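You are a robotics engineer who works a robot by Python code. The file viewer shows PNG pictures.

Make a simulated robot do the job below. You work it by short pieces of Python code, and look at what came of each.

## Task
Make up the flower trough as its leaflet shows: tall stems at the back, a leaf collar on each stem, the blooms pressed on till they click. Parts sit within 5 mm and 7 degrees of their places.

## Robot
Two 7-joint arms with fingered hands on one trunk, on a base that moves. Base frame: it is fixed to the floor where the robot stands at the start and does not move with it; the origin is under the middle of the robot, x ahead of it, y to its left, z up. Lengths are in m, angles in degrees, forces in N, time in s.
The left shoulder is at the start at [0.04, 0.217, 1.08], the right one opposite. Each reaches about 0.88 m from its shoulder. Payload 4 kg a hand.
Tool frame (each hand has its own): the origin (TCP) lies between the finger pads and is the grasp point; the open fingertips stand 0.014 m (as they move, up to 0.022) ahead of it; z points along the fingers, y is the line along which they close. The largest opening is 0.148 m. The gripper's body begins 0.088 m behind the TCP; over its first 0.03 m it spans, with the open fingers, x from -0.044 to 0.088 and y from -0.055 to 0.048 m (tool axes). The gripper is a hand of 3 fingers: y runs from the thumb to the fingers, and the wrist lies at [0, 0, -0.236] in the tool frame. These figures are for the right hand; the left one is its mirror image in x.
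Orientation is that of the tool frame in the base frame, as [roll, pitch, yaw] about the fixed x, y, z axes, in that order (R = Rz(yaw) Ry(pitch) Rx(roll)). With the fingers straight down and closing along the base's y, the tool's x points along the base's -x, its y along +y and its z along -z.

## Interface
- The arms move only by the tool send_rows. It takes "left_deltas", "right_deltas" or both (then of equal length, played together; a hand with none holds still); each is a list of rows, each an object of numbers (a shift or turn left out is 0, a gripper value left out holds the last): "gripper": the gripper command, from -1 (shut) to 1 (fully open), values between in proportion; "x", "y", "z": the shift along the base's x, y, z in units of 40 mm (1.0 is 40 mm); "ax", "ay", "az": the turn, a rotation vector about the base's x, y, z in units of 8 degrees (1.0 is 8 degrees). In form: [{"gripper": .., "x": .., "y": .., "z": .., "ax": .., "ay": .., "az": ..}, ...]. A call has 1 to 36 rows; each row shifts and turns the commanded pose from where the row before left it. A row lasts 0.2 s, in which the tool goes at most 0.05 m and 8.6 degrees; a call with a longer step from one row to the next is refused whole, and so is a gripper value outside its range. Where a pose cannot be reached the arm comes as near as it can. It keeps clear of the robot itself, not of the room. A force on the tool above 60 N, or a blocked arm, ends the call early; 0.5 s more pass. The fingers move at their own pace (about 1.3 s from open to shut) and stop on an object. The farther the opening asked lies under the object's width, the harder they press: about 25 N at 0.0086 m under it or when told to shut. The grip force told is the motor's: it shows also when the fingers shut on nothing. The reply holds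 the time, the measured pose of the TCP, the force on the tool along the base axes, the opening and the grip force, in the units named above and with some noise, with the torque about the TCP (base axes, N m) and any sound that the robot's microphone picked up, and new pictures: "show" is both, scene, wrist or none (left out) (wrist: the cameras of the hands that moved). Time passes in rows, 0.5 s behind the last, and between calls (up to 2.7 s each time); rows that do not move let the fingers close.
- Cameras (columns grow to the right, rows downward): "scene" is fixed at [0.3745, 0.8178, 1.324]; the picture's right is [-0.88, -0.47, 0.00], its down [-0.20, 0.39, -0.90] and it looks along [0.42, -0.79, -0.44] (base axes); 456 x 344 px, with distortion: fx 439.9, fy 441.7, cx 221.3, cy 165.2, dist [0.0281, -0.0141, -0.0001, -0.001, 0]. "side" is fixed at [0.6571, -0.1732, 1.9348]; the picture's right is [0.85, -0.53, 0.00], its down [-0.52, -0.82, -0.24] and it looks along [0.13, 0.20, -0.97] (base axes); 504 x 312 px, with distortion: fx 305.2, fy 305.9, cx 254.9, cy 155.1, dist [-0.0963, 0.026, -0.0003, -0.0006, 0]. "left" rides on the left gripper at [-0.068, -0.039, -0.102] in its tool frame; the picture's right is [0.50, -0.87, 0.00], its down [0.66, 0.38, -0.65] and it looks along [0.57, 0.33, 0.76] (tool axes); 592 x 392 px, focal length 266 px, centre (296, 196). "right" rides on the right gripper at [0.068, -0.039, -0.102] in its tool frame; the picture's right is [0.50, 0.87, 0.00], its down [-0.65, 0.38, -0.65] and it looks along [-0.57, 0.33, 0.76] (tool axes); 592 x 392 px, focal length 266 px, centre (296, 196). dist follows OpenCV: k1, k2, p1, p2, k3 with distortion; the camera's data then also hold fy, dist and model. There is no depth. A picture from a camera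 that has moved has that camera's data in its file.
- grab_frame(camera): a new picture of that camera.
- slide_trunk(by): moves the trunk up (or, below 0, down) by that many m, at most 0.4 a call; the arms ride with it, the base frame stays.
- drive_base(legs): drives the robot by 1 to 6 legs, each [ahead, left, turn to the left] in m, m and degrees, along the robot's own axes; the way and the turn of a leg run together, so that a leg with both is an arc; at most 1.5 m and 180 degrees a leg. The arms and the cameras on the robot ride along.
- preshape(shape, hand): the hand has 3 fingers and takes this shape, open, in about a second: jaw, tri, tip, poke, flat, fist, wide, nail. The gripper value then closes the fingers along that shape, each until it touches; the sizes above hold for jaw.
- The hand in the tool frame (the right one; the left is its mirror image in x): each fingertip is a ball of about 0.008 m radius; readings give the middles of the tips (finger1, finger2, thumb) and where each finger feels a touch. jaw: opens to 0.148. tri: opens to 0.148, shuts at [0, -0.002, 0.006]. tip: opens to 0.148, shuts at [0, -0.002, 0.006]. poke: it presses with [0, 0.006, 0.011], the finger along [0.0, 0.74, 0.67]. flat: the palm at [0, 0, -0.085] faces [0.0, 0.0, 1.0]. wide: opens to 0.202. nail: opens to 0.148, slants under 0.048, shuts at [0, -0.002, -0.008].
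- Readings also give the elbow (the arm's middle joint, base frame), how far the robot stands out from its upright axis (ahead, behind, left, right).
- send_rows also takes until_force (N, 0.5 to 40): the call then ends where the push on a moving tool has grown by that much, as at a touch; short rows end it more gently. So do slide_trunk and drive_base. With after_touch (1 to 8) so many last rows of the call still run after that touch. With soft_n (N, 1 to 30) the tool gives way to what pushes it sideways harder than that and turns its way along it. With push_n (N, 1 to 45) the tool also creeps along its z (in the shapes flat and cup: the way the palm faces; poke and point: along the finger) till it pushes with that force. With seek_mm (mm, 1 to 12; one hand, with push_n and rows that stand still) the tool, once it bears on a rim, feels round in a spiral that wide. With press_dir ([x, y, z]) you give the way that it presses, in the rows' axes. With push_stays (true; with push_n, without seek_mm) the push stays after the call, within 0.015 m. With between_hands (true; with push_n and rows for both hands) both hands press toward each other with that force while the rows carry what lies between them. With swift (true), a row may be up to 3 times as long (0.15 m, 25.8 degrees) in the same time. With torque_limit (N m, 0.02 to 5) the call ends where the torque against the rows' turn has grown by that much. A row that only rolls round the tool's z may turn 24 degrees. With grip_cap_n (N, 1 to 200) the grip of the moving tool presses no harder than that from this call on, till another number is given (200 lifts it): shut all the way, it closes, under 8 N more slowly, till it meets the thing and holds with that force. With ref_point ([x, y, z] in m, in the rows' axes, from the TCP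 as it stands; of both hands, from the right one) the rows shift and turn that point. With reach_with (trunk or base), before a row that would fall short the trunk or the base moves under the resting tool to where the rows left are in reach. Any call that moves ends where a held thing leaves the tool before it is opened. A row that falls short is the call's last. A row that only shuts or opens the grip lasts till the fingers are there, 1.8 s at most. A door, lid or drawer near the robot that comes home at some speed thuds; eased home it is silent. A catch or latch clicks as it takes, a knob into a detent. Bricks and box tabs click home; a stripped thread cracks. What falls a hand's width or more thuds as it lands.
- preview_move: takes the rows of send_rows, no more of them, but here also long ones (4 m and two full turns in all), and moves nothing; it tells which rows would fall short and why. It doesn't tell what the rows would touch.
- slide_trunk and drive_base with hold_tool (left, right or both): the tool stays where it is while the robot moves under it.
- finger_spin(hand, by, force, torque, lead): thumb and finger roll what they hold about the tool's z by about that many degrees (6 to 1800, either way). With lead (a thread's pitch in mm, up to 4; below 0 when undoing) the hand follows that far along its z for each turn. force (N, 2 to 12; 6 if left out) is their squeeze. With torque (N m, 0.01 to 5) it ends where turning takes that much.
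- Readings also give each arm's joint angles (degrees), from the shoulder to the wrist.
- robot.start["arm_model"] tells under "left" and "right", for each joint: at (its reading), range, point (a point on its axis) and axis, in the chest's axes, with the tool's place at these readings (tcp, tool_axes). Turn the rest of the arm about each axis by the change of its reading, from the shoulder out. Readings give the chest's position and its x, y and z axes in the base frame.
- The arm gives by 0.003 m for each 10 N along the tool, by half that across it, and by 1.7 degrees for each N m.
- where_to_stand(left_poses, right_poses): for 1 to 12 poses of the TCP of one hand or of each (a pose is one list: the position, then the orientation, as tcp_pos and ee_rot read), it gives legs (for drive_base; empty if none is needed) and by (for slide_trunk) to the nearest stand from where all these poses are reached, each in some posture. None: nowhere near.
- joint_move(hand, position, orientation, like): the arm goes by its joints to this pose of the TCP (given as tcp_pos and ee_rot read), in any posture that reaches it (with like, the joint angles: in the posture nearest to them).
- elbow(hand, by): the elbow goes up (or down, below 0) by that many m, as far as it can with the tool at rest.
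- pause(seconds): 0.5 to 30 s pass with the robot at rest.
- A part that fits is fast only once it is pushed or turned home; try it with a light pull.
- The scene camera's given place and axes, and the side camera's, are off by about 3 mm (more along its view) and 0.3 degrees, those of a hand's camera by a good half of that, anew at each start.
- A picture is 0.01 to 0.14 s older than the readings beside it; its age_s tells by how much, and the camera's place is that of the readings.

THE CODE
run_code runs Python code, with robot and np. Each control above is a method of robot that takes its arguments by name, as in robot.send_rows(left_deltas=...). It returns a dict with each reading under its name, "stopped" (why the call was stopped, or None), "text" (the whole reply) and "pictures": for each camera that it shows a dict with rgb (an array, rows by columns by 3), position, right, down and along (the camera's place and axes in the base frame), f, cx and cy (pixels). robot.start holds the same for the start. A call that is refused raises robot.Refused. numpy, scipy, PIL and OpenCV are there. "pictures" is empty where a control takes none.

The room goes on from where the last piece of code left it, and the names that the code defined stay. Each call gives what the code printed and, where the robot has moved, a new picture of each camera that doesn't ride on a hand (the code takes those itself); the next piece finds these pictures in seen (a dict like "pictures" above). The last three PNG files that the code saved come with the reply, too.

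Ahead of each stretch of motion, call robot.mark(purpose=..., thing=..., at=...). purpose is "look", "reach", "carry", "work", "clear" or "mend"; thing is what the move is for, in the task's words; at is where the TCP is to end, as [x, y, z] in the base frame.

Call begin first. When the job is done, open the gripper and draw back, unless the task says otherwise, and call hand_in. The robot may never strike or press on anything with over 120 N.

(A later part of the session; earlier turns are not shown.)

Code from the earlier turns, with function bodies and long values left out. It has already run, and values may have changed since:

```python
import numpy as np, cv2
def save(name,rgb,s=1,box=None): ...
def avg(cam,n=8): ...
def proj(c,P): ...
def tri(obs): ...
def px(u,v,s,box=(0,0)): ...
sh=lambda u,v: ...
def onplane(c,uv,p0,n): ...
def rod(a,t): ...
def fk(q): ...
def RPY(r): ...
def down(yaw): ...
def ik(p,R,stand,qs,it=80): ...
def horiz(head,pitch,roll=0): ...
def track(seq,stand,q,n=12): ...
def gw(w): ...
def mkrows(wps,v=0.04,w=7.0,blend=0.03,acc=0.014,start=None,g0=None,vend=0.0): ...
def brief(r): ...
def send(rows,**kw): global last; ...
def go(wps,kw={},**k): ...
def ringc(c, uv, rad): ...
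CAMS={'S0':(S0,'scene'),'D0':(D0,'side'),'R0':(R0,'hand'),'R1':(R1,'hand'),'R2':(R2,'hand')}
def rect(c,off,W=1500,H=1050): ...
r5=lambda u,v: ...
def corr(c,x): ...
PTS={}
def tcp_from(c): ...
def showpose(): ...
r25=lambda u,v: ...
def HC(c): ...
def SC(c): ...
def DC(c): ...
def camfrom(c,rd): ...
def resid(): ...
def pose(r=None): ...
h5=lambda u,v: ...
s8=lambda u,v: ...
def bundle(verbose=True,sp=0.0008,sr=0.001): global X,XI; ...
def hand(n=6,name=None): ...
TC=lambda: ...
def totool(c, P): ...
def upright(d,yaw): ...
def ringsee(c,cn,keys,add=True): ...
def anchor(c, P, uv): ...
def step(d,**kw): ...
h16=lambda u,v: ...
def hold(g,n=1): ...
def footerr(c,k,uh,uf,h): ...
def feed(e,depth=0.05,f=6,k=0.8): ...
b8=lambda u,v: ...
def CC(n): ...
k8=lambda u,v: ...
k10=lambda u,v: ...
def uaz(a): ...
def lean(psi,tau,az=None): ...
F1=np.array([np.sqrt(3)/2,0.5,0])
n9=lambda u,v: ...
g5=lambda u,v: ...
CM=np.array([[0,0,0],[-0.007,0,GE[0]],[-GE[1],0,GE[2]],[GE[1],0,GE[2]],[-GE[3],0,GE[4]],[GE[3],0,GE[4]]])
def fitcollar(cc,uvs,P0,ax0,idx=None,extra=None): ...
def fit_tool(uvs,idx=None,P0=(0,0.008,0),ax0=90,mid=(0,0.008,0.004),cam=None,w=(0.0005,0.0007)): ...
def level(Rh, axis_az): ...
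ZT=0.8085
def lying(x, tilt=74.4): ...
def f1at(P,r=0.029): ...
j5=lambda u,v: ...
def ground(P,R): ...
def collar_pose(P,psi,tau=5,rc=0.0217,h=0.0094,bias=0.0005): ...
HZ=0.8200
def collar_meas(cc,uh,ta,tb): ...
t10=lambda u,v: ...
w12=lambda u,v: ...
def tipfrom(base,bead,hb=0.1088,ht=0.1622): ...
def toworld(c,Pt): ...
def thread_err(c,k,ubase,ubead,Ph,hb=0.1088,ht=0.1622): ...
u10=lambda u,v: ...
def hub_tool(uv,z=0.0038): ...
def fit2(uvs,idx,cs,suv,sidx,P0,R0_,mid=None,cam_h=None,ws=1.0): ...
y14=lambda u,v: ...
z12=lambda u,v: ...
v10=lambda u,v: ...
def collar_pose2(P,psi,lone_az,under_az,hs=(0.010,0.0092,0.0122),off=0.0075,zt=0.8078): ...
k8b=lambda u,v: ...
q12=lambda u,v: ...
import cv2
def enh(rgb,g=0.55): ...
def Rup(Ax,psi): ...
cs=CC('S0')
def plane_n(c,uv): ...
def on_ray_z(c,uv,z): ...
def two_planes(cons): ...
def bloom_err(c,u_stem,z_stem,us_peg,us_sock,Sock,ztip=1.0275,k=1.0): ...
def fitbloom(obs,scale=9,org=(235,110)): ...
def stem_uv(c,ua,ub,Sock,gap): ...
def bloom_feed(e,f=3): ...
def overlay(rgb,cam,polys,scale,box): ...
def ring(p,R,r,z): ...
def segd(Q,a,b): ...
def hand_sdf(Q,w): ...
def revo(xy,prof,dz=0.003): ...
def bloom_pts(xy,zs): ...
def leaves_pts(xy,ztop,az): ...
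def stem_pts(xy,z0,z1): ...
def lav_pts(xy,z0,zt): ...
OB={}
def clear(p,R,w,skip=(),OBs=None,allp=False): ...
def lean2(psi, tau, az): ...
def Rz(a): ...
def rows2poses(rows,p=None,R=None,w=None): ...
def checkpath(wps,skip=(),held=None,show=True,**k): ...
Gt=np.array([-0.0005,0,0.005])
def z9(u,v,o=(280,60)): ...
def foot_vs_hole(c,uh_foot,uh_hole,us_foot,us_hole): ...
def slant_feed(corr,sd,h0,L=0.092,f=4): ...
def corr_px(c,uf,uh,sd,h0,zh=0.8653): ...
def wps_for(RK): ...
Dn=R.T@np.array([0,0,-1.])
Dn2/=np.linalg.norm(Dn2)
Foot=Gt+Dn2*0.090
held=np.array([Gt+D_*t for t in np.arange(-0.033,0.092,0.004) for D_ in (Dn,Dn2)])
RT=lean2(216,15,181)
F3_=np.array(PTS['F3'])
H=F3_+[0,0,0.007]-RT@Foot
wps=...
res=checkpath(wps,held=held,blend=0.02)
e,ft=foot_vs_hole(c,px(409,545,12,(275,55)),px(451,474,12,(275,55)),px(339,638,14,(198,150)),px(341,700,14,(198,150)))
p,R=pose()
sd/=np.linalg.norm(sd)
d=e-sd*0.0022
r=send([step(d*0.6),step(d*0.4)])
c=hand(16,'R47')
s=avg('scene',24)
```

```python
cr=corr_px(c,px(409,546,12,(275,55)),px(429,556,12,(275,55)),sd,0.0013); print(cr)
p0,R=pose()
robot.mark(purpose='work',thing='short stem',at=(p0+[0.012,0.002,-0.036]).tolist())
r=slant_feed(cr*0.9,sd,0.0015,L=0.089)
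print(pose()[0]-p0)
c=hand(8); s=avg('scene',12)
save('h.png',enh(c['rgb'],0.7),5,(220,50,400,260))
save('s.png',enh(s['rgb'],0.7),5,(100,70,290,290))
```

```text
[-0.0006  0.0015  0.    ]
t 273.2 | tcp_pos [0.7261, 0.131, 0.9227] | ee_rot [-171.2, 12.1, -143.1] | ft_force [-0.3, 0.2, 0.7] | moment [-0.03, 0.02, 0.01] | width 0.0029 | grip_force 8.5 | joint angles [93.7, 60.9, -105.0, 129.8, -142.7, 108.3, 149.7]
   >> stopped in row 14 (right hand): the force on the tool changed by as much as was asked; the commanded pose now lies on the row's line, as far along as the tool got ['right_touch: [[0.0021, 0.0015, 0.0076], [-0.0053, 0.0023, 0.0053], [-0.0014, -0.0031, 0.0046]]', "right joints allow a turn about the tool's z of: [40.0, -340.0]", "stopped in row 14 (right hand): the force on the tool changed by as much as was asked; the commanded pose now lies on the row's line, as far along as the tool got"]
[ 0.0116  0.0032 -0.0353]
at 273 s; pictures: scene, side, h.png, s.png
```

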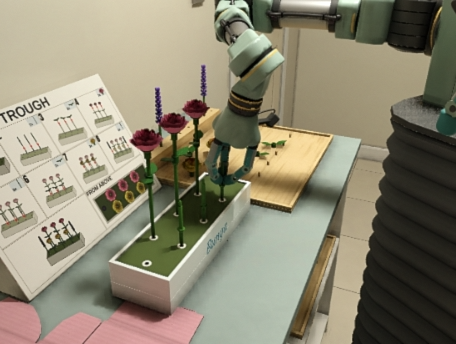

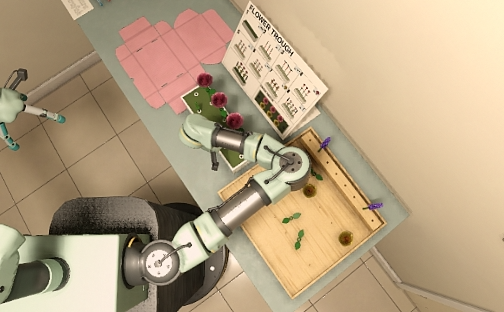

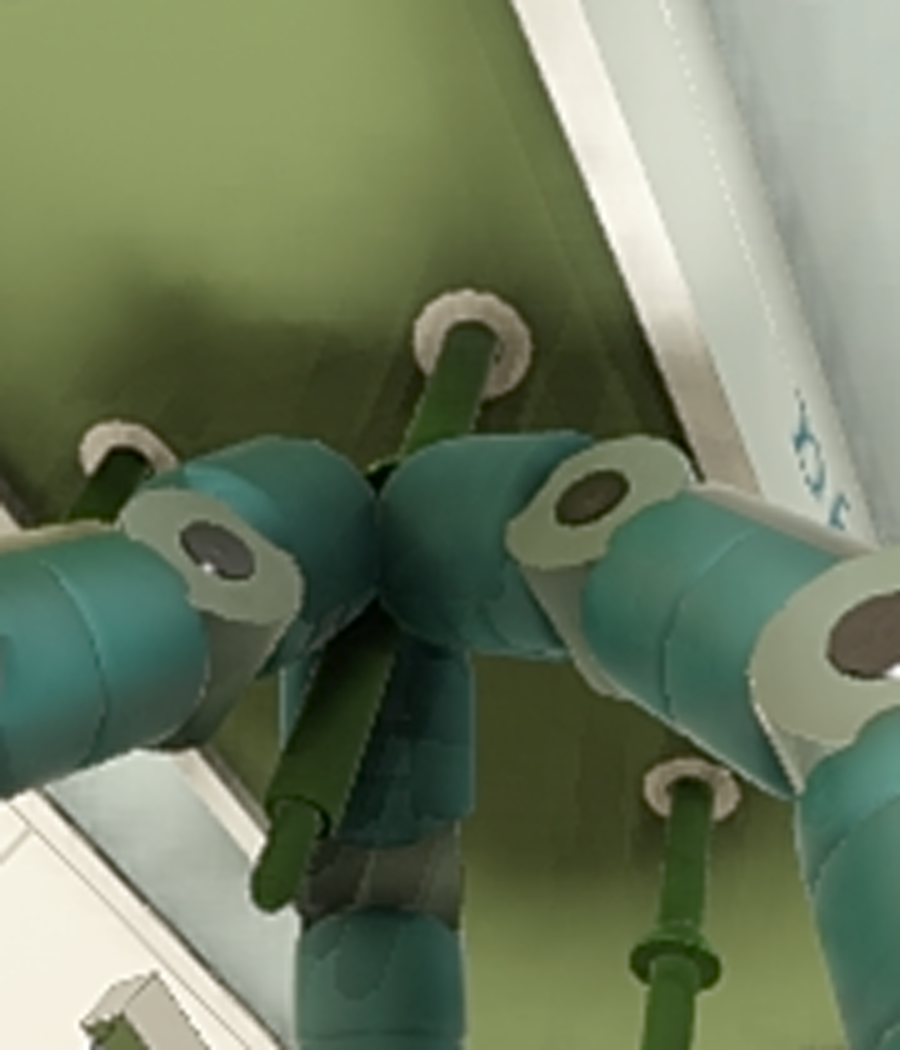

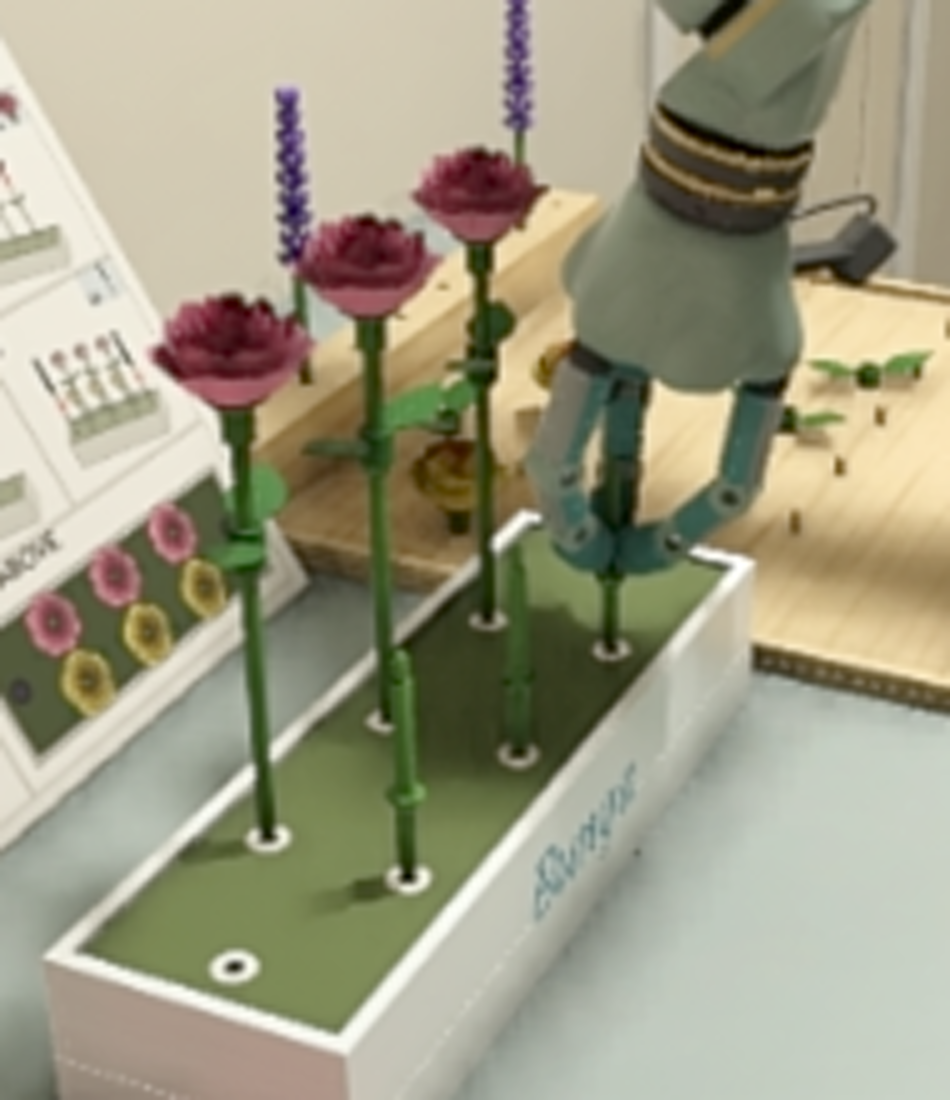

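```python
print(CM, F1, ZT, HZ)
names=[n for n in CAMS if n.startswith('R') and 10<=int(n[1:])<=23]
print(names)
tiles=[]
for n in names:
    cc_=CAMS[n][0]
    if 'rgb' in cc_:
        t=enh(cc_['rgb'],0.7)[70:250,200:400].copy(); t=cv2.resize(t,None,fx=2,fy=2,interpolation=cv2.INTER_CUBIC); cv2.putText(t,n,(5,25),0,0.8,(255,0,0),2); tiles.append(t)
        print(n,cc_['rd'] if not isinstance(cc_['rd'],dict) else {k:v for k,v in cc_['rd'].items() if 'right_tcp' in k or 'right_ee' in k})
while len(tiles)%4: tiles.append(tiles[0]*0)
save('t.png',np.vstack([np.hstack(tiles[i:i+4]) for i in range(0,len(tiles),4)]))
import dis
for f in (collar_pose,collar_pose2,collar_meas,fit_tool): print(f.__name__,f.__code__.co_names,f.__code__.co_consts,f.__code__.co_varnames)
```

```text
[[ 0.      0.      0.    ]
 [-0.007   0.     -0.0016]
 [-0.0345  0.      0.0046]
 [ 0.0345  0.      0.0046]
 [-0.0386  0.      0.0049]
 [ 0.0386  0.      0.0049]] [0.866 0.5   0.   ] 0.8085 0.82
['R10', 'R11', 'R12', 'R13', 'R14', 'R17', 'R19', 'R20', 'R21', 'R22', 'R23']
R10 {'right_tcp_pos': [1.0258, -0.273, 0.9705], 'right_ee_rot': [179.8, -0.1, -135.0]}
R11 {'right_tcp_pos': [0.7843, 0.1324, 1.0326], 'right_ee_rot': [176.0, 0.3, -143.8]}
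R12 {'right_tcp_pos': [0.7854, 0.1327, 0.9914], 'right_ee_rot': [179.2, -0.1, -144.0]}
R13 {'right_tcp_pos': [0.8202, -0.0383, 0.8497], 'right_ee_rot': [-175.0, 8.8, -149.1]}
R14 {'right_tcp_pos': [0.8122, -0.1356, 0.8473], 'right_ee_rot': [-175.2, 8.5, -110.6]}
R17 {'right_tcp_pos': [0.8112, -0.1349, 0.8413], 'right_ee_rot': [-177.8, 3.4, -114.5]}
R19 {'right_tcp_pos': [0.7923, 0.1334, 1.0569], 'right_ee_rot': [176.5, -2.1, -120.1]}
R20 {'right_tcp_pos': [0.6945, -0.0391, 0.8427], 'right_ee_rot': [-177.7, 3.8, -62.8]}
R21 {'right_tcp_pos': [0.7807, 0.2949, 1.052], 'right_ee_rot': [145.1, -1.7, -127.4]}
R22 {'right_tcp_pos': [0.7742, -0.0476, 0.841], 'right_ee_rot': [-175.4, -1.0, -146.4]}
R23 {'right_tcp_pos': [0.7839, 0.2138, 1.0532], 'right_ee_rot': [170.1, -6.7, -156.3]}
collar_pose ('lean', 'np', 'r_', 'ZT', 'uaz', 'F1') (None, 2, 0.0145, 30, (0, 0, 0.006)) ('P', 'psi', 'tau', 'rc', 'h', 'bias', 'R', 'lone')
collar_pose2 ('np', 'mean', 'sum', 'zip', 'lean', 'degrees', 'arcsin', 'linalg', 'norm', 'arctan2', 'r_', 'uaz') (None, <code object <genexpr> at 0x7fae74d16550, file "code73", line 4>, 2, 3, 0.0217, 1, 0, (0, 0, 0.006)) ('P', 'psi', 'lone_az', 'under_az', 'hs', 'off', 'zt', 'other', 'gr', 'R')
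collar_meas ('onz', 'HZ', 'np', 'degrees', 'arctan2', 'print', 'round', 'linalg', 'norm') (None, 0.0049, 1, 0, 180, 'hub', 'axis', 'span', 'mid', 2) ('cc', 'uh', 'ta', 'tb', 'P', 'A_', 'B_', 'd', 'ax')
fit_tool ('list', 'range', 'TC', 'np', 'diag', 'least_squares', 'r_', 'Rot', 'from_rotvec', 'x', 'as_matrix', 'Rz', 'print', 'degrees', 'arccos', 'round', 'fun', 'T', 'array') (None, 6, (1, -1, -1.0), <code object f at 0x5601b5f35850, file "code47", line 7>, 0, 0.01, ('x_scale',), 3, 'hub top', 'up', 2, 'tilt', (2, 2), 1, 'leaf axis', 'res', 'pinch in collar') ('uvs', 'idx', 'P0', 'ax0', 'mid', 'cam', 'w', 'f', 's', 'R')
at 273 s; pictures: t.png
```

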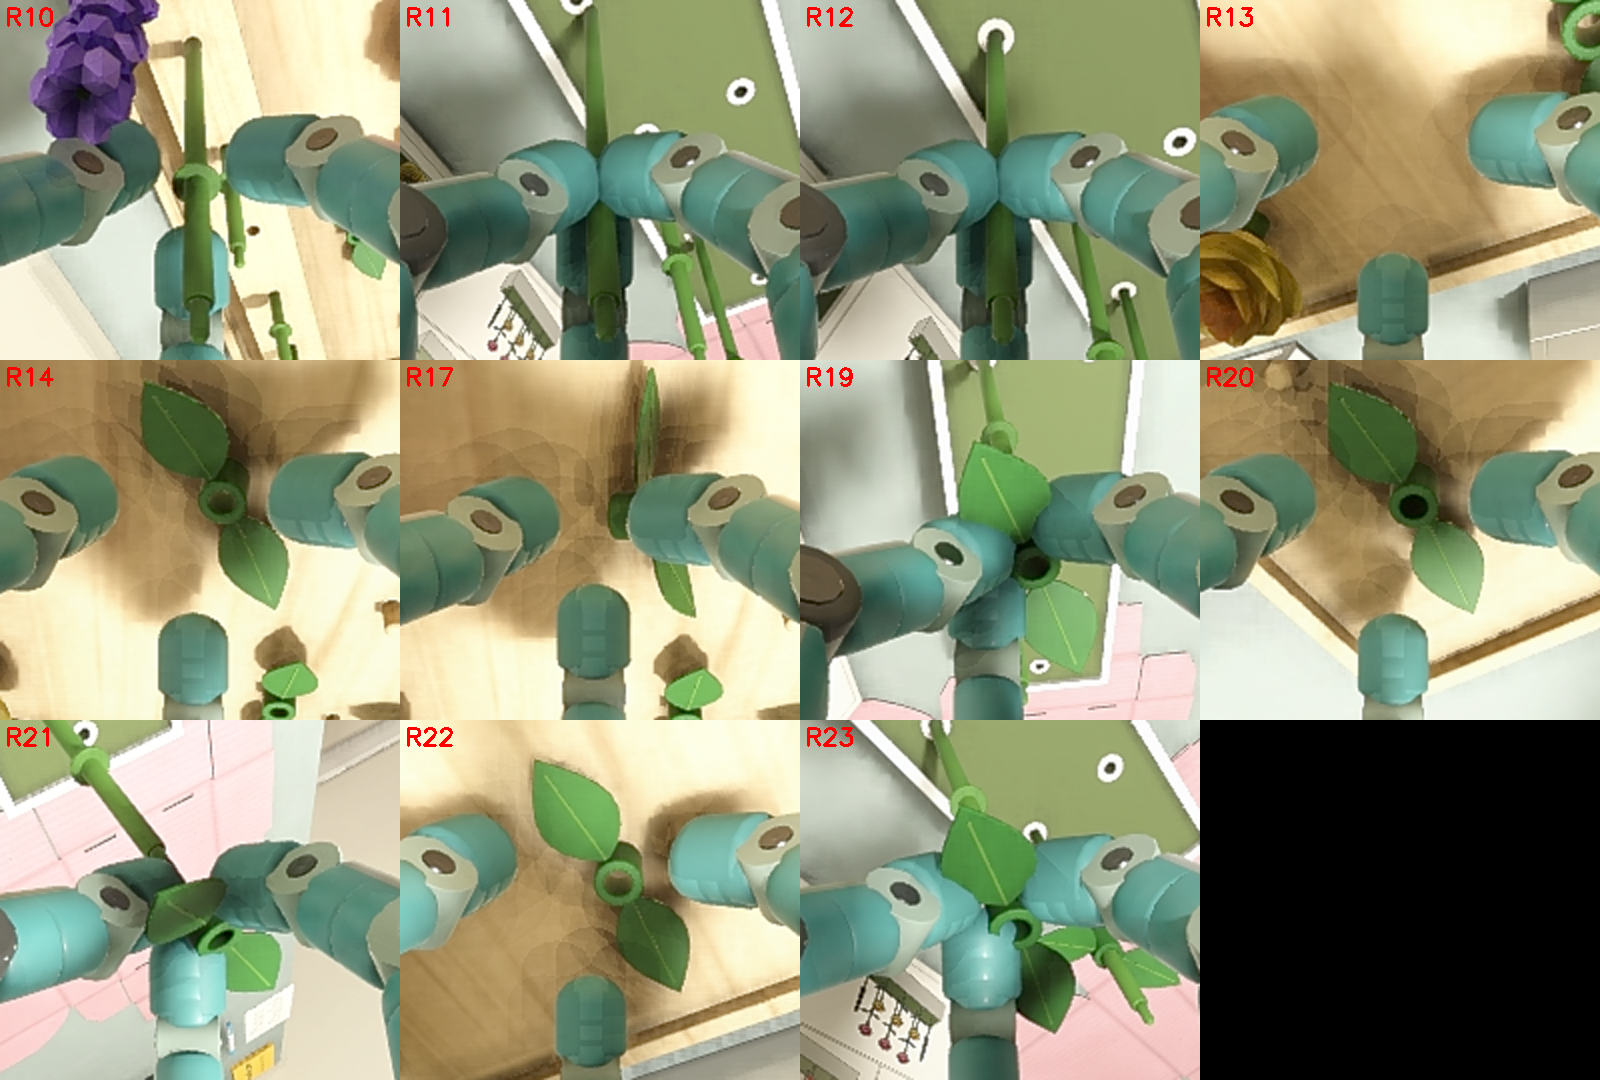

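```python
OB['stemF3']=stem_pts(PTS['F3'],0.865,0.954)
def eval_thread(n,psi,tau,az,hub_t,zs=(0.972,0.962,0.952,0.94,0.925,0.911),w=0.014):
    R_=lean2(psi,tau,az); P=np.array(PTS[n]); out=[]
    for z in zs:
        out.append(clear(np.array([P[0],P[1],z])-R_@hub_t,R_,w,skip=('stem'+n,)))
    return out
for n,psi,hub_t in (('F1',53.5,np.array([0.0048,0.0028,0.004])),('F2',253.5,np.array([0,-0.0055,0.004])),('F3',293.5,np.array([0,-0.0055,0.004])),('F1',263,np.array([0,-0.0055,0.004]))):
    for tau in (8,12,16,20):
        print(n,psi,tau,[(a,b[-2:],c_) for a,b,c_ in eval_thread(n,psi,tau,183.5,hub_t)],'open',[a for a,b,c_ in eval_thread(n,psi,tau,183.5,hub_t,w=0.04)])
```

```text
F1 53.5 8 [(-4.0, 'B1', 'f1'), (-1.4, 'B1', 'f1'), (-3.1, 'B1', 'f1'), (-4.1, 'B1', 'f1'), (-1.1, 'B1', 'f1'), (3.4, 'B1', 'f1')] open [-6.9, -6.5, -9.3, -9.8, -6.5, -0.6]
F1 53.5 12 [(-0.4, 'B1', 'f1'), (2.9, 'B1', 'f1'), (0.4, 'B1', 'f1'), (-0.5, 'B1', 'f1'), (1.5, 'B1', 'f1'), (6.9, 'B1', 'f1')] open [-3.7, -3.9, -6.0, -6.7, -4.3, 2.5]
F1 53.5 16 [(3.0, 'B1', 'f1'), (7.0, 'B1', 'f1'), (4.0, 'B1', 'f1'), (2.1, 'B1', 'f1'), (4.0, 'B1', 'f1'), (10.2, 'B1', 'f1')] open [-0.6, -1.5, -2.9, -4.6, -2.2, 5.3]
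F1 53.5 20 [(6.2, 'B1', 'f1'), (9.8, 'B1', 'f1'), (7.3, 'B1', 'f1'), (5.0, 'B1', 'f1'), (6.3, 'B1', 'f1'), (13.2, 'B1', 'f1')] open [1.6, 0.9, -0.0, -1.5, -0.4, 7.7]
F2 253.5 8 [(-4.0, 'B2', 'th'), (-1.5, 'B2', 'th'), (-4.5, 'B2', 'th'), (-5.5, 'B2', 'th'), (-2.4, 'B2', 'th'), (1.9, 'B2', 'th')] open [-7.0, -7.9, -10.2, -10.2, -7.7, -1.9]
F2 253.5 12 [(-0.5, 'B2', 'th'), (2.8, 'B2', 'th'), (-1.1, 'B2', 'th'), (-2.1, 'B2', 'th'), (0.1, 'B2', 'th'), (5.4, 'B2', 'th')] open [-3.6, -5.3, -7.5, -8.0, -5.6, 1.1]
F2 253.5 16 [(3.0, 'B2', 'th'), (5.5, 'B2', 'th'), (2.4, 'B2', 'th'), (0.4, 'B2', 'th'), (2.5, 'B2', 'th'), (8.7, 'B2', 'th')] open [-1.5, -3.1, -4.7, -6.3, -3.7, 3.9]
F2 253.5 20 [(6.2, 'B2', 'th'), (8.1, 'B2', 'th'), (5.7, 'B2', 'th'), (3.3, 'B2', 'th'), (4.8, 'B2', 'th'), (11.8, 'B2', 'th')] open [0.1, -0.9, -1.8, -3.1, -1.9, 6.5]
F3 293.5 8 [(-4.1, 'B3', 'th'), (-1.5, 'B3', 'th'), (-2.3, 'B3', 'th'), (-3.2, 'B3', 'th'), (-0.2, 'B3', 'th'), (4.2, 'B3', 'th')] open [-7.0, -5.5, -8.3, -8.9, -5.7, 0.2]
F3 293.5 12 [(-0.4, 'B3', 'th'), (2.8, 'B3', 'th'), (1.4, 'B3', 'th'), (0.5, 'B3', 'th'), (2.4, 'B3', 'th'), (7.7, 'B3', 'th')] open [-3.8, -3.0, -5.1, -6.0, -3.5, 3.2]
F3 293.5 16 [(2.9, 'B3', 'th'), (7.0, 'B3', 'th'), (5.0, 'B3', 'th'), (3.0, 'B3', 'th'), (4.7, 'B3', 'th'), (11.0, 'B3', 'th')] open [-0.7, -0.5, -1.9, -3.7, -1.6, 6.0]
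F3 293.5 20 [(6.2, 'B3', 'th'), (10.8, 'B3', 'th'), (8.4, 'B3', 'th'), (6.1, 'B3', 'th'), (7.2, 'B3', 'th'), (14.0, 'B3', 'th')] open [2.1, 1.8, 1.1, -0.4, 0.6, 8.5]
F1 263 8 [(-7.2, 'B1', 'th'), (-4.3, 'B1', 'th'), (-1.2, 'B1', 'th'), (1.5, 'B1', 'palm'), (4.1, 'B1', 'palm'), (8.6, 'B1', 'th')] open [-10.1, -6.5, -2.6, -0.7, 1.0, 3.5]
F1 263 12 [(-3.6, 'B1', 'th'), (0.1, 'B1', 'th'), (3.9, 'B1', 'th'), (7.9, 'B1', 'th'), (8.6, 'B1', 'th'), (11.6, 'B1', 'th')] open [-7.0, -2.6, 2.0, 2.1, 2.9, 6.2]
F1 263 16 [(-0.1, 'B1', 'th'), (4.3, 'B1', 'th'), (8.7, 'B1', 'th'), (11.1, 'B1', 'th'), (11.4, 'B1', 'th'), (14.9, 'B1', 'th')] open [-4.0, 1.0, 6.3, 5.8, 5.5, 9.3]
F1 263 20 [(3.2, 'B1', 'th'), (8.2, 'B1', 'th'), (13.3, 'B1', 'th'), (14.5, 'B1', 'th'), (14.5, 'B1', 'th'), (18.2, 'B1', 'th')] open [-1.3, 4.4, 9.9, 9.5, 8.9, 12.7]
at 273 s; pictures: none, as the robot has not moved
```

```python
for n,psi in (('F1',293.5),('F2',253.5),('F3',293.5)):
    print(n,[(a,b[-2:],c_) for a,b,c_ in eval_thread(n,psi,20,183.5,np.array([0,-0.0055,0.004]))])
def ua(a): return np.array([np.cos(np.radians(a)),np.sin(np.radians(a)),0])
def cpose(P,psi,lone,hs=(0.010,0.0092,0.0122),off=0.0075,zt=0.8078):
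    az=[lone,lone-120,lone+120]
    g=sum(h*ua(a) for h,a in zip(hs,az))*2/3/0.0217
    R_=lean2(psi,np.degrees(np.arcsin(np.linalg.norm(g))),np.degrees(np.arctan2(-g[1],-g[0])))
    return np.array([P[0],P[1],zt+np.mean(hs)])-off*ua(lone)-R_[:,2]*0.006,R_
print(collar_pose2(np.array([0.77,-0.048,0.82]),213.6,183.6,63.6)); print(cpose([0.77,-0.048],213.6,183.6))
p,R=pose()
robot.mark(purpose='clear',thing='short stem',at=(p+[-0.003,0,0.06]).tolist())
r=send(hold(gw(0.026)))
Gc,Rc=cpose(PTS['C5'],219,309)
wps=[(p+[-0.001,0,0.063],R,None,0.02),((0.725,0.06,0.99),R,None),((0.785,-0.06,0.95),Rc,gw(0.043)),(Gc+[0,0.02,0.06],Rc,gw(0.043)),(Gc+[0,0,0.018],Rc,gw(0.043),0.02)]
res=checkpath(wps,blend=0.02); print([x[1][0] for x in res])
```

```text
F1 [(6.2, 'B1', 'th'), (9.7, 'B1', 'th'), (7.3, 'B1', 'th'), (4.9, 'B1', 'th'), (6.2, 'B1', 'th'), (7.0, 'B2', 'cam')]
F2 [(6.2, 'B2', 'th'), (8.1, 'B2', 'th'), (5.7, 'B2', 'th'), (3.3, 'B2', 'th'), (4.8, 'B2', 'th'), (11.8, 'B2', 'th')]
F3 [(6.2, 'B3', 'th'), (10.8, 'B3', 'th'), (8.4, 'B3', 'th'), (6.1, 'B3', 'th'), (7.2, 'B3', 'th'), (14.0, 'B3', 'th')]
(array([ 0.7773, -0.0471,  0.8242]), array([[-0.8332, -0.5523,  0.0265],
       [-0.5526,  0.8298, -0.0783],
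       [ 0.0213, -0.0799, -0.9966]]))
(array([ 0.7773, -0.0471,  0.8242]), array([[-0.8332, -0.5523,  0.0265],
       [-0.5526,  0.8298, -0.0783],
       [ 0.0213, -0.0799, -0.9966]]))
t 274.4 | tcp_pos [0.7251, 0.1299, 0.9219] | ee_rot [-171.2, 12.2, -143.1] | ft_force [0.1, -0.8, -0.2] | moment [-0.03, 0.0, -0.05] | width 0.0257 | grip_force 0.0 | joint angles [93.7, 61.1, -105.0, 130.0, -142.9, 108.3, 149.7]
   >> None ['right_mean force: [0.01, -0.02, 0.27]', "right joints allow a turn about the tool's z of: [40.0, -340.0]"]
19 rows; worst: [([0.725, 0.13, 0.93], (7.7, 'stemF3', 'f2'), 999), ([0.725, 0.13, 0.948], (8.0, 'stemF3', 'f2'), 999), ([0.725, 0.131, 0.967], (8.1, 'stemF3', 'f2'), 999)]
every row is in reach
right fingertips at the last pose, as now bent (base frame): [[0.753, -0.288, 0.836], [0.781, -0.266, 0.839], [0.787, -0.301, 0.837]]
[7.7, 8.0, 8.1, 10.9, 15.1, 12.9, 20.9, 39.6, 57.2, 86.6, 106.8, 95.5, 93.3, 95.8, 96.3, 99.4, 98.6, 89.5, 86.0]
at 274 s; pictures: scene, side
```

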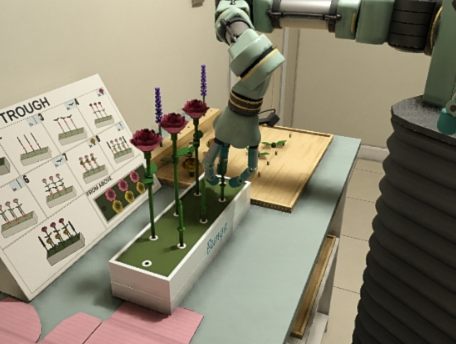

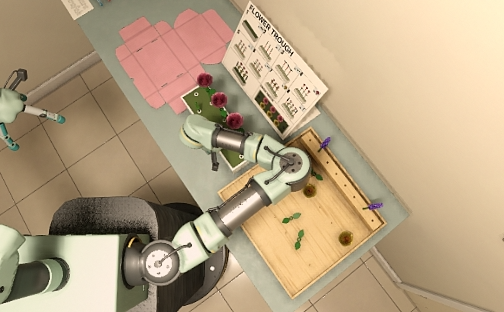

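```python
c48=hand(12,'R48')
robot.mark(purpose='reach',thing='leaf collar',at=Gc.tolist())
r=go(wps,blend=0.02)
c=hand(12,'R49')
save('h0.png',enh(c48['rgb'],0.7),2)
save('h.png',enh(c['rgb'],0.7),5,(200,70,400,250))
s=avg('scene',32); s49=s
save('s.png',enh(s['rgb'],0.7),9,(135,150,245,260))
```

```text
t 278.8 | tcp_pos [0.7719, -0.2855, 0.8429] | ee_rot [178.6, 4.4, -141.0] | ft_force [-1.0, -0.6, 0.1] | moment [-0.01, 0.01, -0.03] | width 0.0424 | grip_force 0.0 | joint angles [99.6, 138.2, -114.6, 120.2, -130.1, 87.5, 70.3]
   >> None ["right joints allow a turn about the tool's z of: [130.0, -270.0]"]
at 279 s; pictures: scene, side, h0.png, h.png, s.png
```

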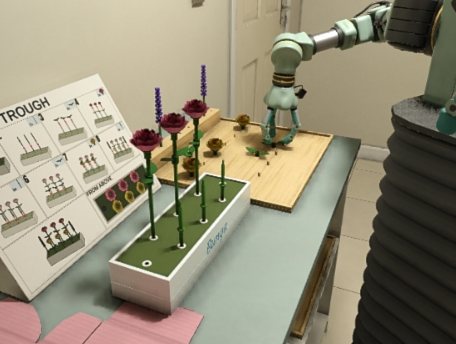

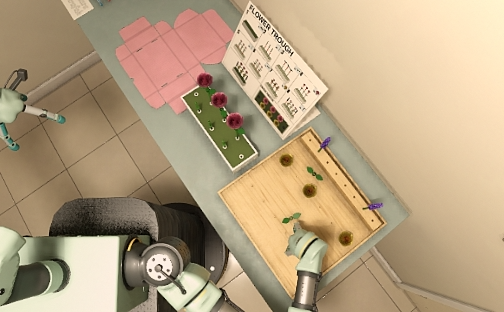

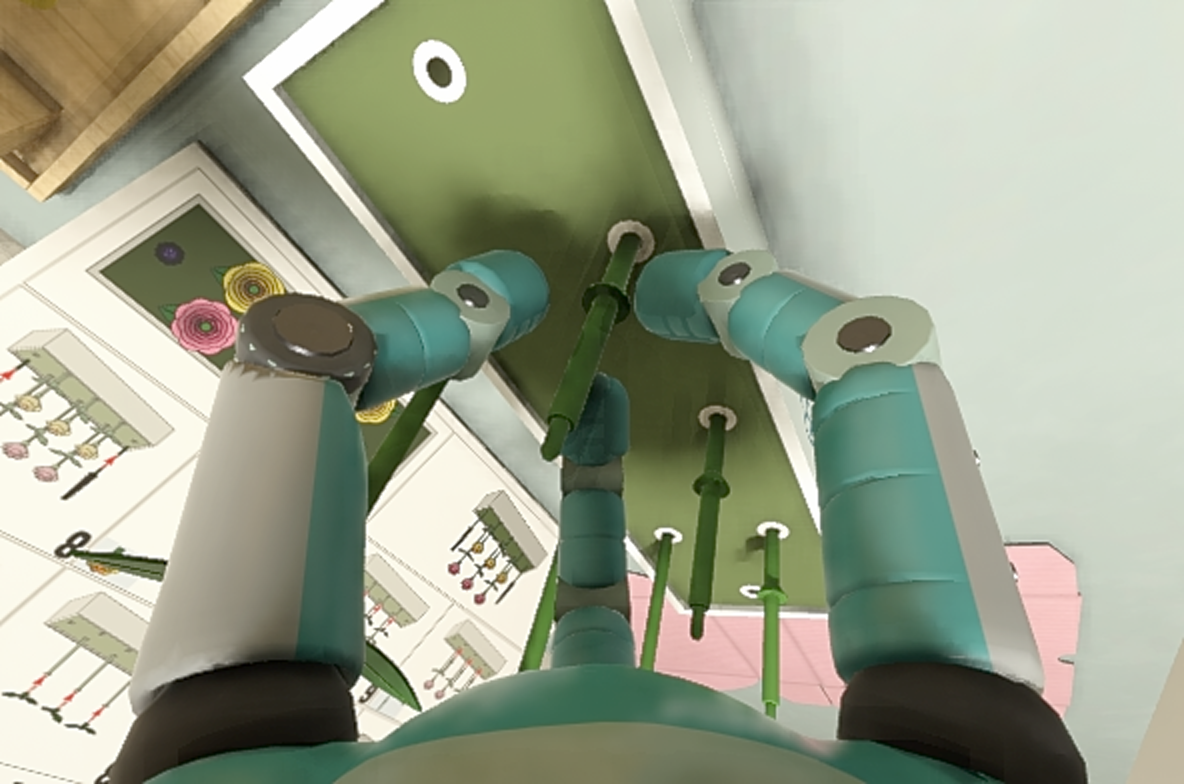

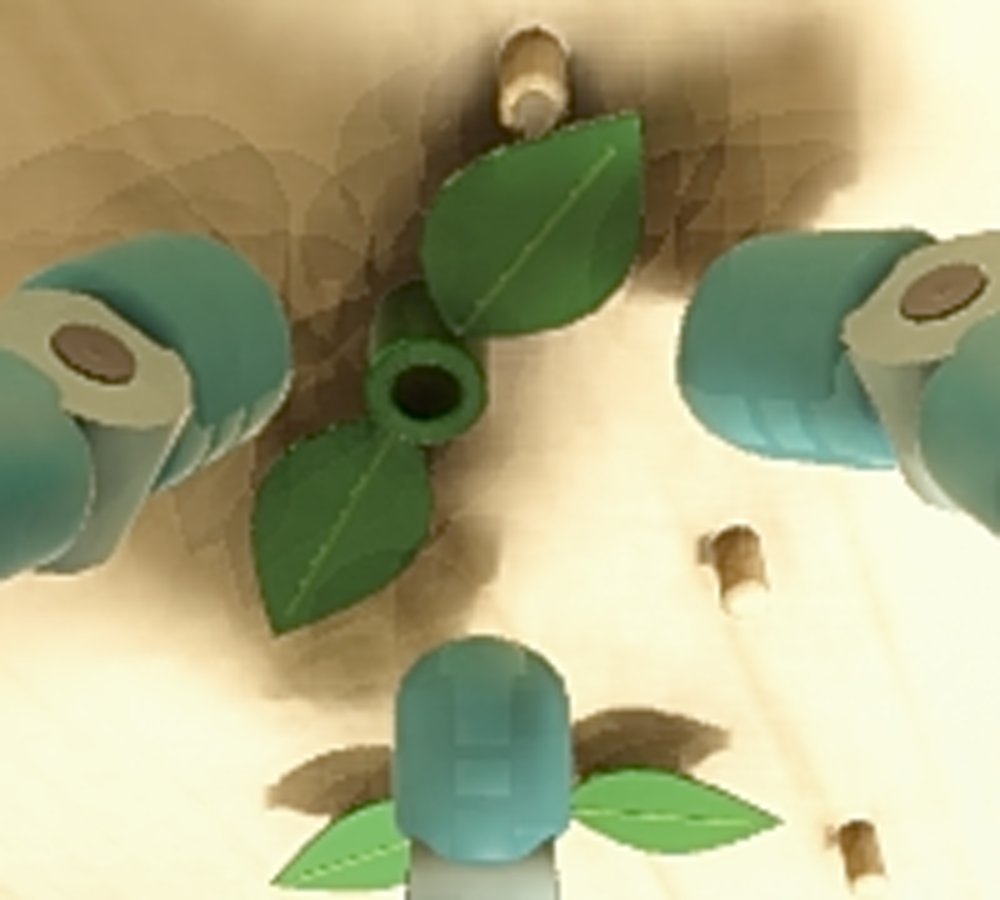

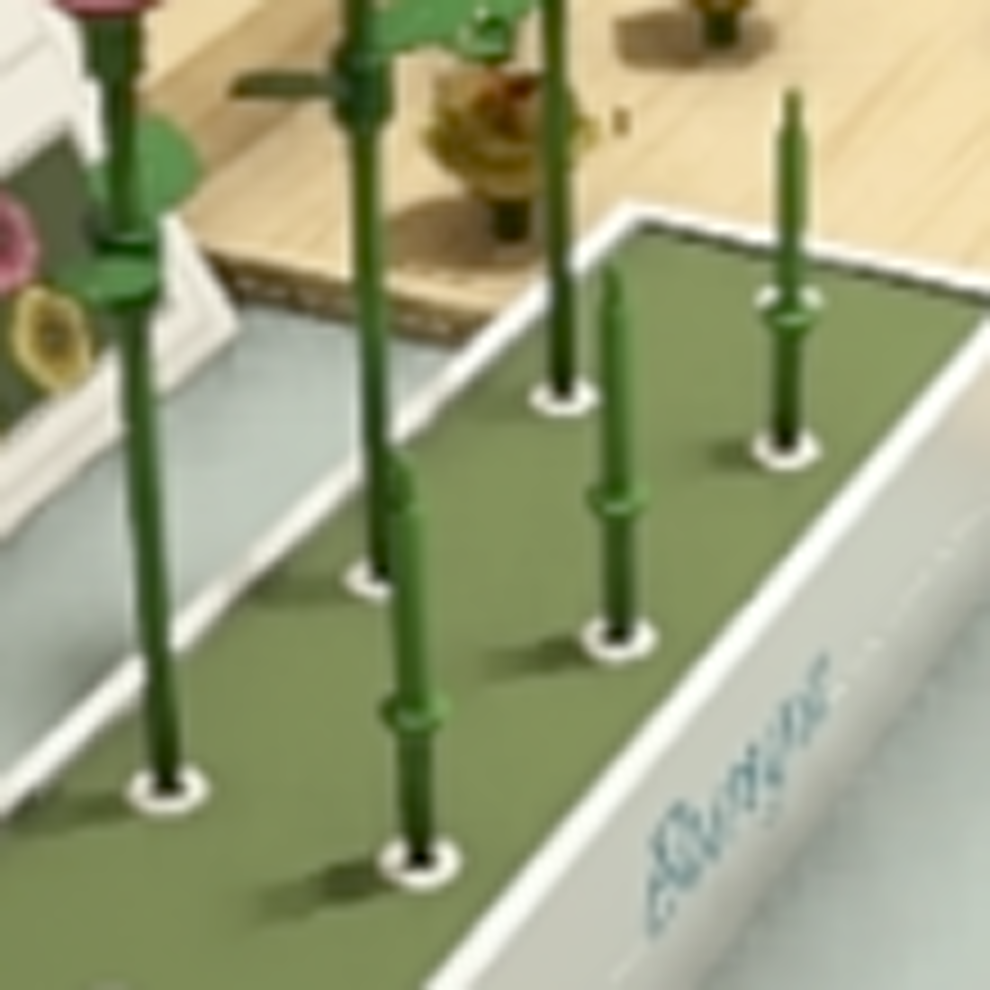

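```python
def h5(u,v): return px(u,v,5,(200,70))
res_=collar_meas(c,h5(427,390),h5(638,113),h5(277,635)); print(res_)
print('pin',on_ray_z(c,np.ravel(h5(533,110)),0.8158),on_ray_z(c,np.ravel(h5(533,55)),0.8078))
print('pin2',on_ray_z(c,np.ravel(h5(745,595)),0.8158))
save('h.png',enh(c['rgb'],0.6),10,(240,70,340,205))
# short stem tops from the earlier hand view and the scene
for n,uh,us,ub in (('F1',None,(401,455),(420,862)),('F2',(696,634),(612,265),(619,638)),('F3',(550,453),(793,95),(787,449))):
    P=np.array(PTS[n]); print(n,'scene pred top',(proj(cs,[P[0],P[1],0.9535])-[135,150]+.5)*9,'base',(proj(cs,P)-[135,150]+.5)*9)
    if uh: print(tri([(c48,px(*uh,2)),(cs,px(*us,9,(135,150)))]))
```

```text
hub [ 0.7764 -0.2905  0.82  ] axis 38.5 span 0.07583048193972344 mid [ 0.7762 -0.2904  0.8249]
(array([ 0.7764, -0.2905,  0.82  ]), np.float64(38.520901010180246))
pin [ 0.7562 -0.3136  0.8158] [ 0.7555 -0.3153  0.8078]
pin2 [ 0.7518 -0.245   0.8158]
F1 scene pred top [[406.0025 462.027 ]] base [[420.9945 862.9763]]
F2 scene pred top [[614.717  261.7796]] base [[618.8487 637.7514]]
(array([0.7215, 0.2152, 0.9513]), array([-0.1875,  0.1364,  0.4565,  0.5311]))
F3 scene pred top [[788.3932  94.6706]] base [[784.7779 448.6738]]
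(array([0.7261, 0.1281, 0.9511]), array([-0.1216,  0.089 ,  0.4616,  0.5606]))
at 279 s; pictures: h.png
```

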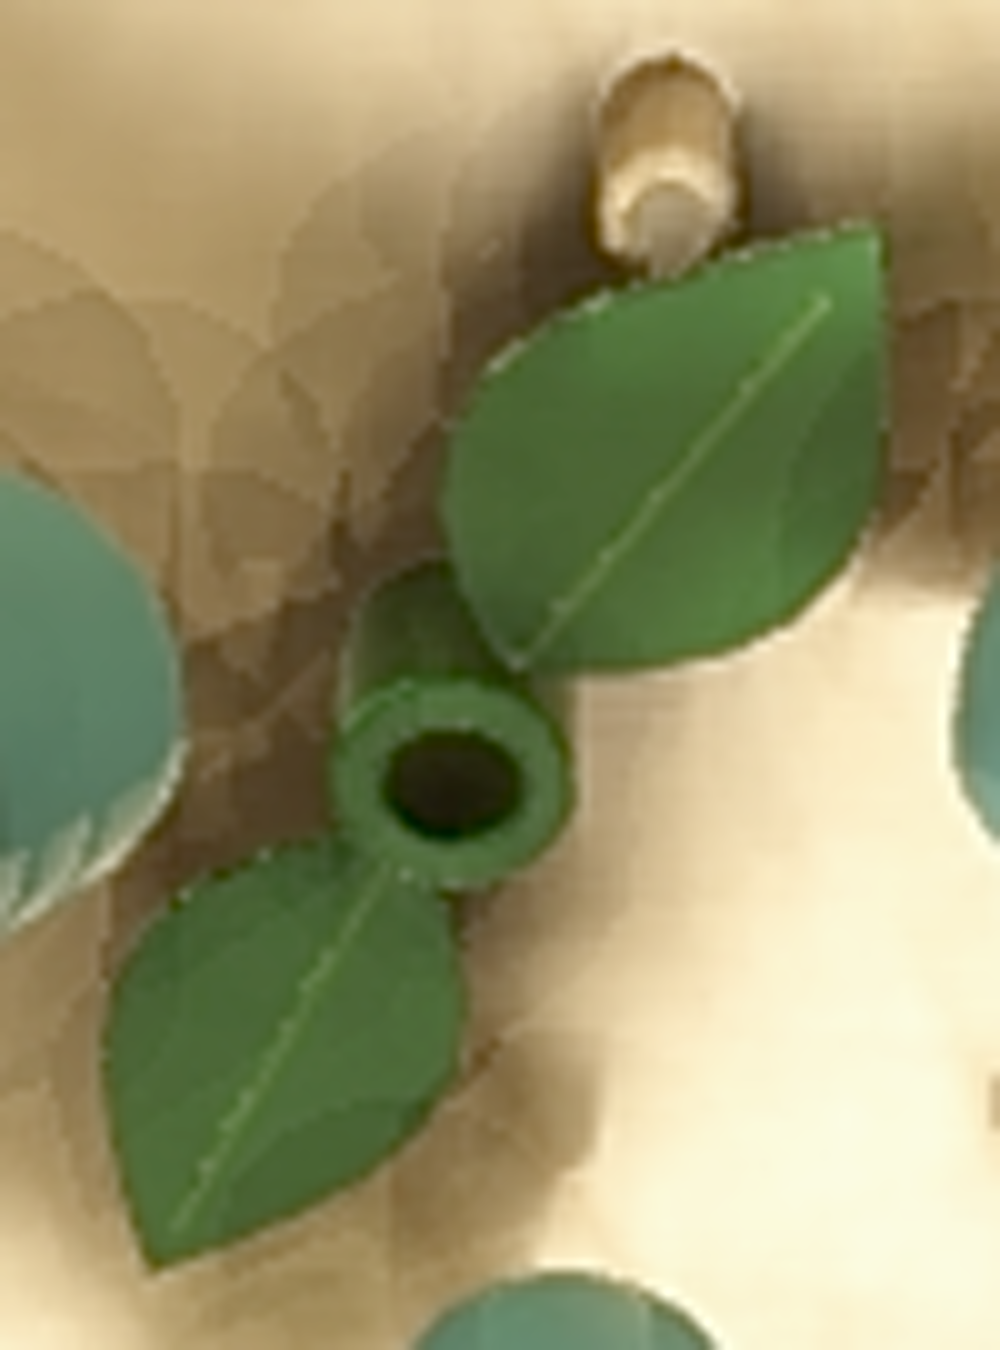

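```python
Gc,Rc=cpose(res_[0],219,308.7)
p,R=pose(); d=Gc-p; print(d)
rows=[step([d[0],d[1],-0.005]),step([0,0,-0.005]),step([0,0,d[2]+0.010+0.002])]+[step([0,0,-0.0015])]*5
r=send(rows,until_force=1.5)
c=hand(12,'R50')
save('h.png',enh(c['rgb'],0.7),5,(200,70,400,250))
```

```text
[-0.0005  0.0004 -0.0187]
t 280.8 | tcp_pos [0.7729, -0.2859, 0.825] | ee_rot [178.6, 4.4, -141.0] | ft_force [0.0, -0.8, 1.2] | moment [-0.02, 0.03, -0.05] | width 0.0421 | grip_force 0.1 | joint angles [101.7, 137.9, -118.6, 118.5, -131.6, 85.3, 70.9]
   >> stopped in row 7 (right hand): the force on the tool changed by as much as was asked; the commanded pose now lies on the row's line, as far along as the tool got ['right_touch: [[0.0279, 0.012, 0.0151], -, -]', "right joints allow a turn about the tool's z of: [120.0, -350.0]", "stopped in row 7 (right hand): the force on the tool changed by as much as was asked; the commanded pose now lies on the row's line, as far along as the tool got"]
at 281 s; pictures: scene, side, h.png
```

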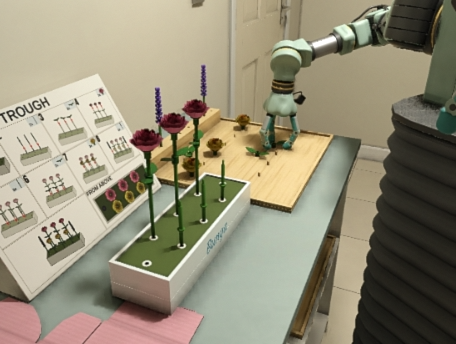

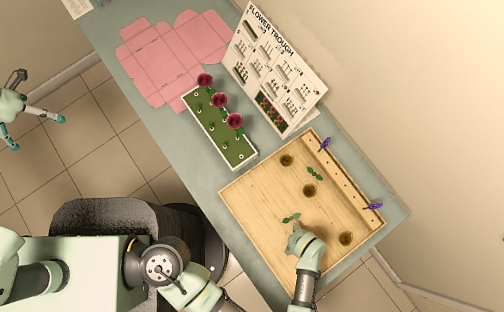

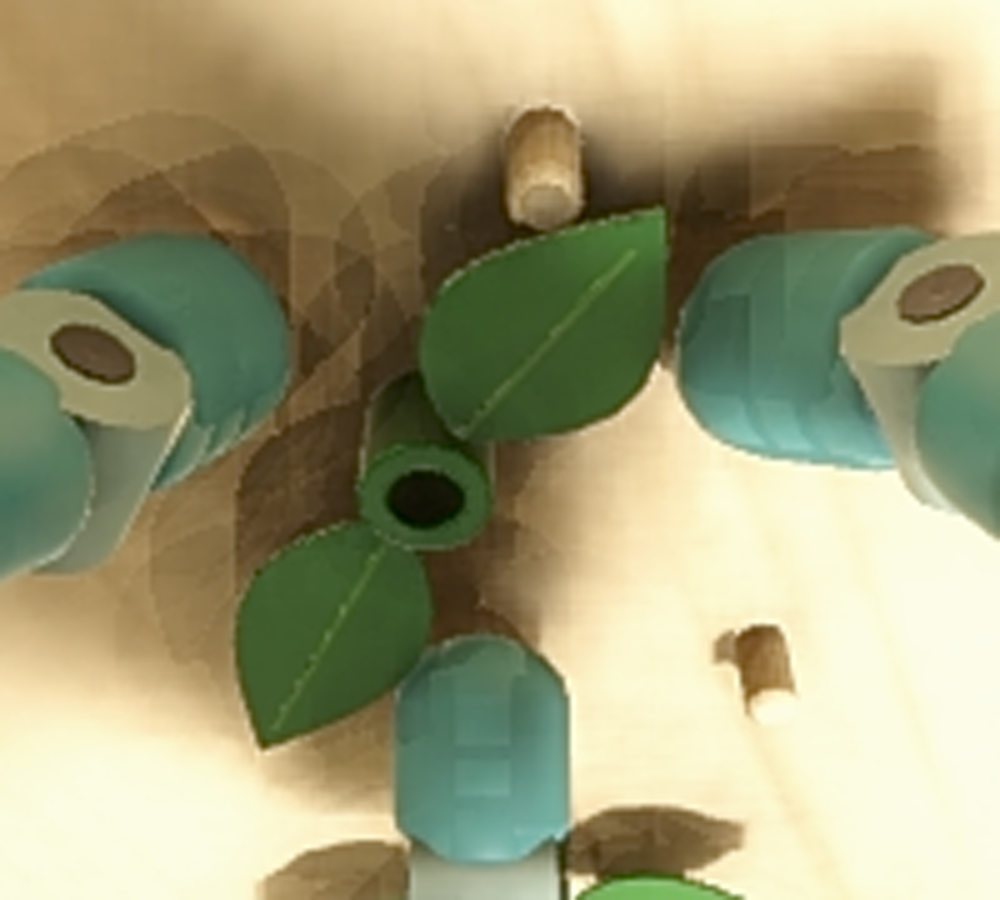

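```python
r=send([step([0,0,0.0008])]+hold(-1)+hold(-1,3),grip_cap_n=5.5)
print(r['right_fingertips'],r['right_touch'])
c=hand(12,'R51')
save('h.png',enh(c['rgb'],0.7),5,(200,70,400,250))
s=avg('scene',24)
save('s.png',enh(s['rgb'],0.7),14,(250,115,310,165))
```

```text
t 282.9 | tcp_pos [0.7729, -0.2859, 0.8248] | ee_rot [178.5, 4.4, -141.0] | ft_force [-0.8, -0.1, -0.1] | moment [-0.02, 0.02, -0.02] | width 0.0103 | grip_force 3.9 | joint angles [101.8, 138.0, -118.6, 118.6, -131.7, 85.2, 70.9]
   >> None ['right_mean force: [0.25, 0.22, 0.28]', 'right_touch: [[0.0013, 0.0007, 0.0054], [-0.0097, 0.0033, 0.0052], [-0.0026, -0.007, 0.0051]]', "right joints allow a turn about the tool's z of: [120.0, -350.0]"]
[[0.0065, 0.0034, 0.0054], [-0.0143, 0.0094, 0.0061], [-0.0005, -0.0121, 0.0053]] [[0.0013, 0.0007, 0.0054], [-0.0097, 0.0033, 0.0052], [-0.0026, -0.007, 0.0051]]
at 283 s; pictures: scene, side, h.png, s.png
```

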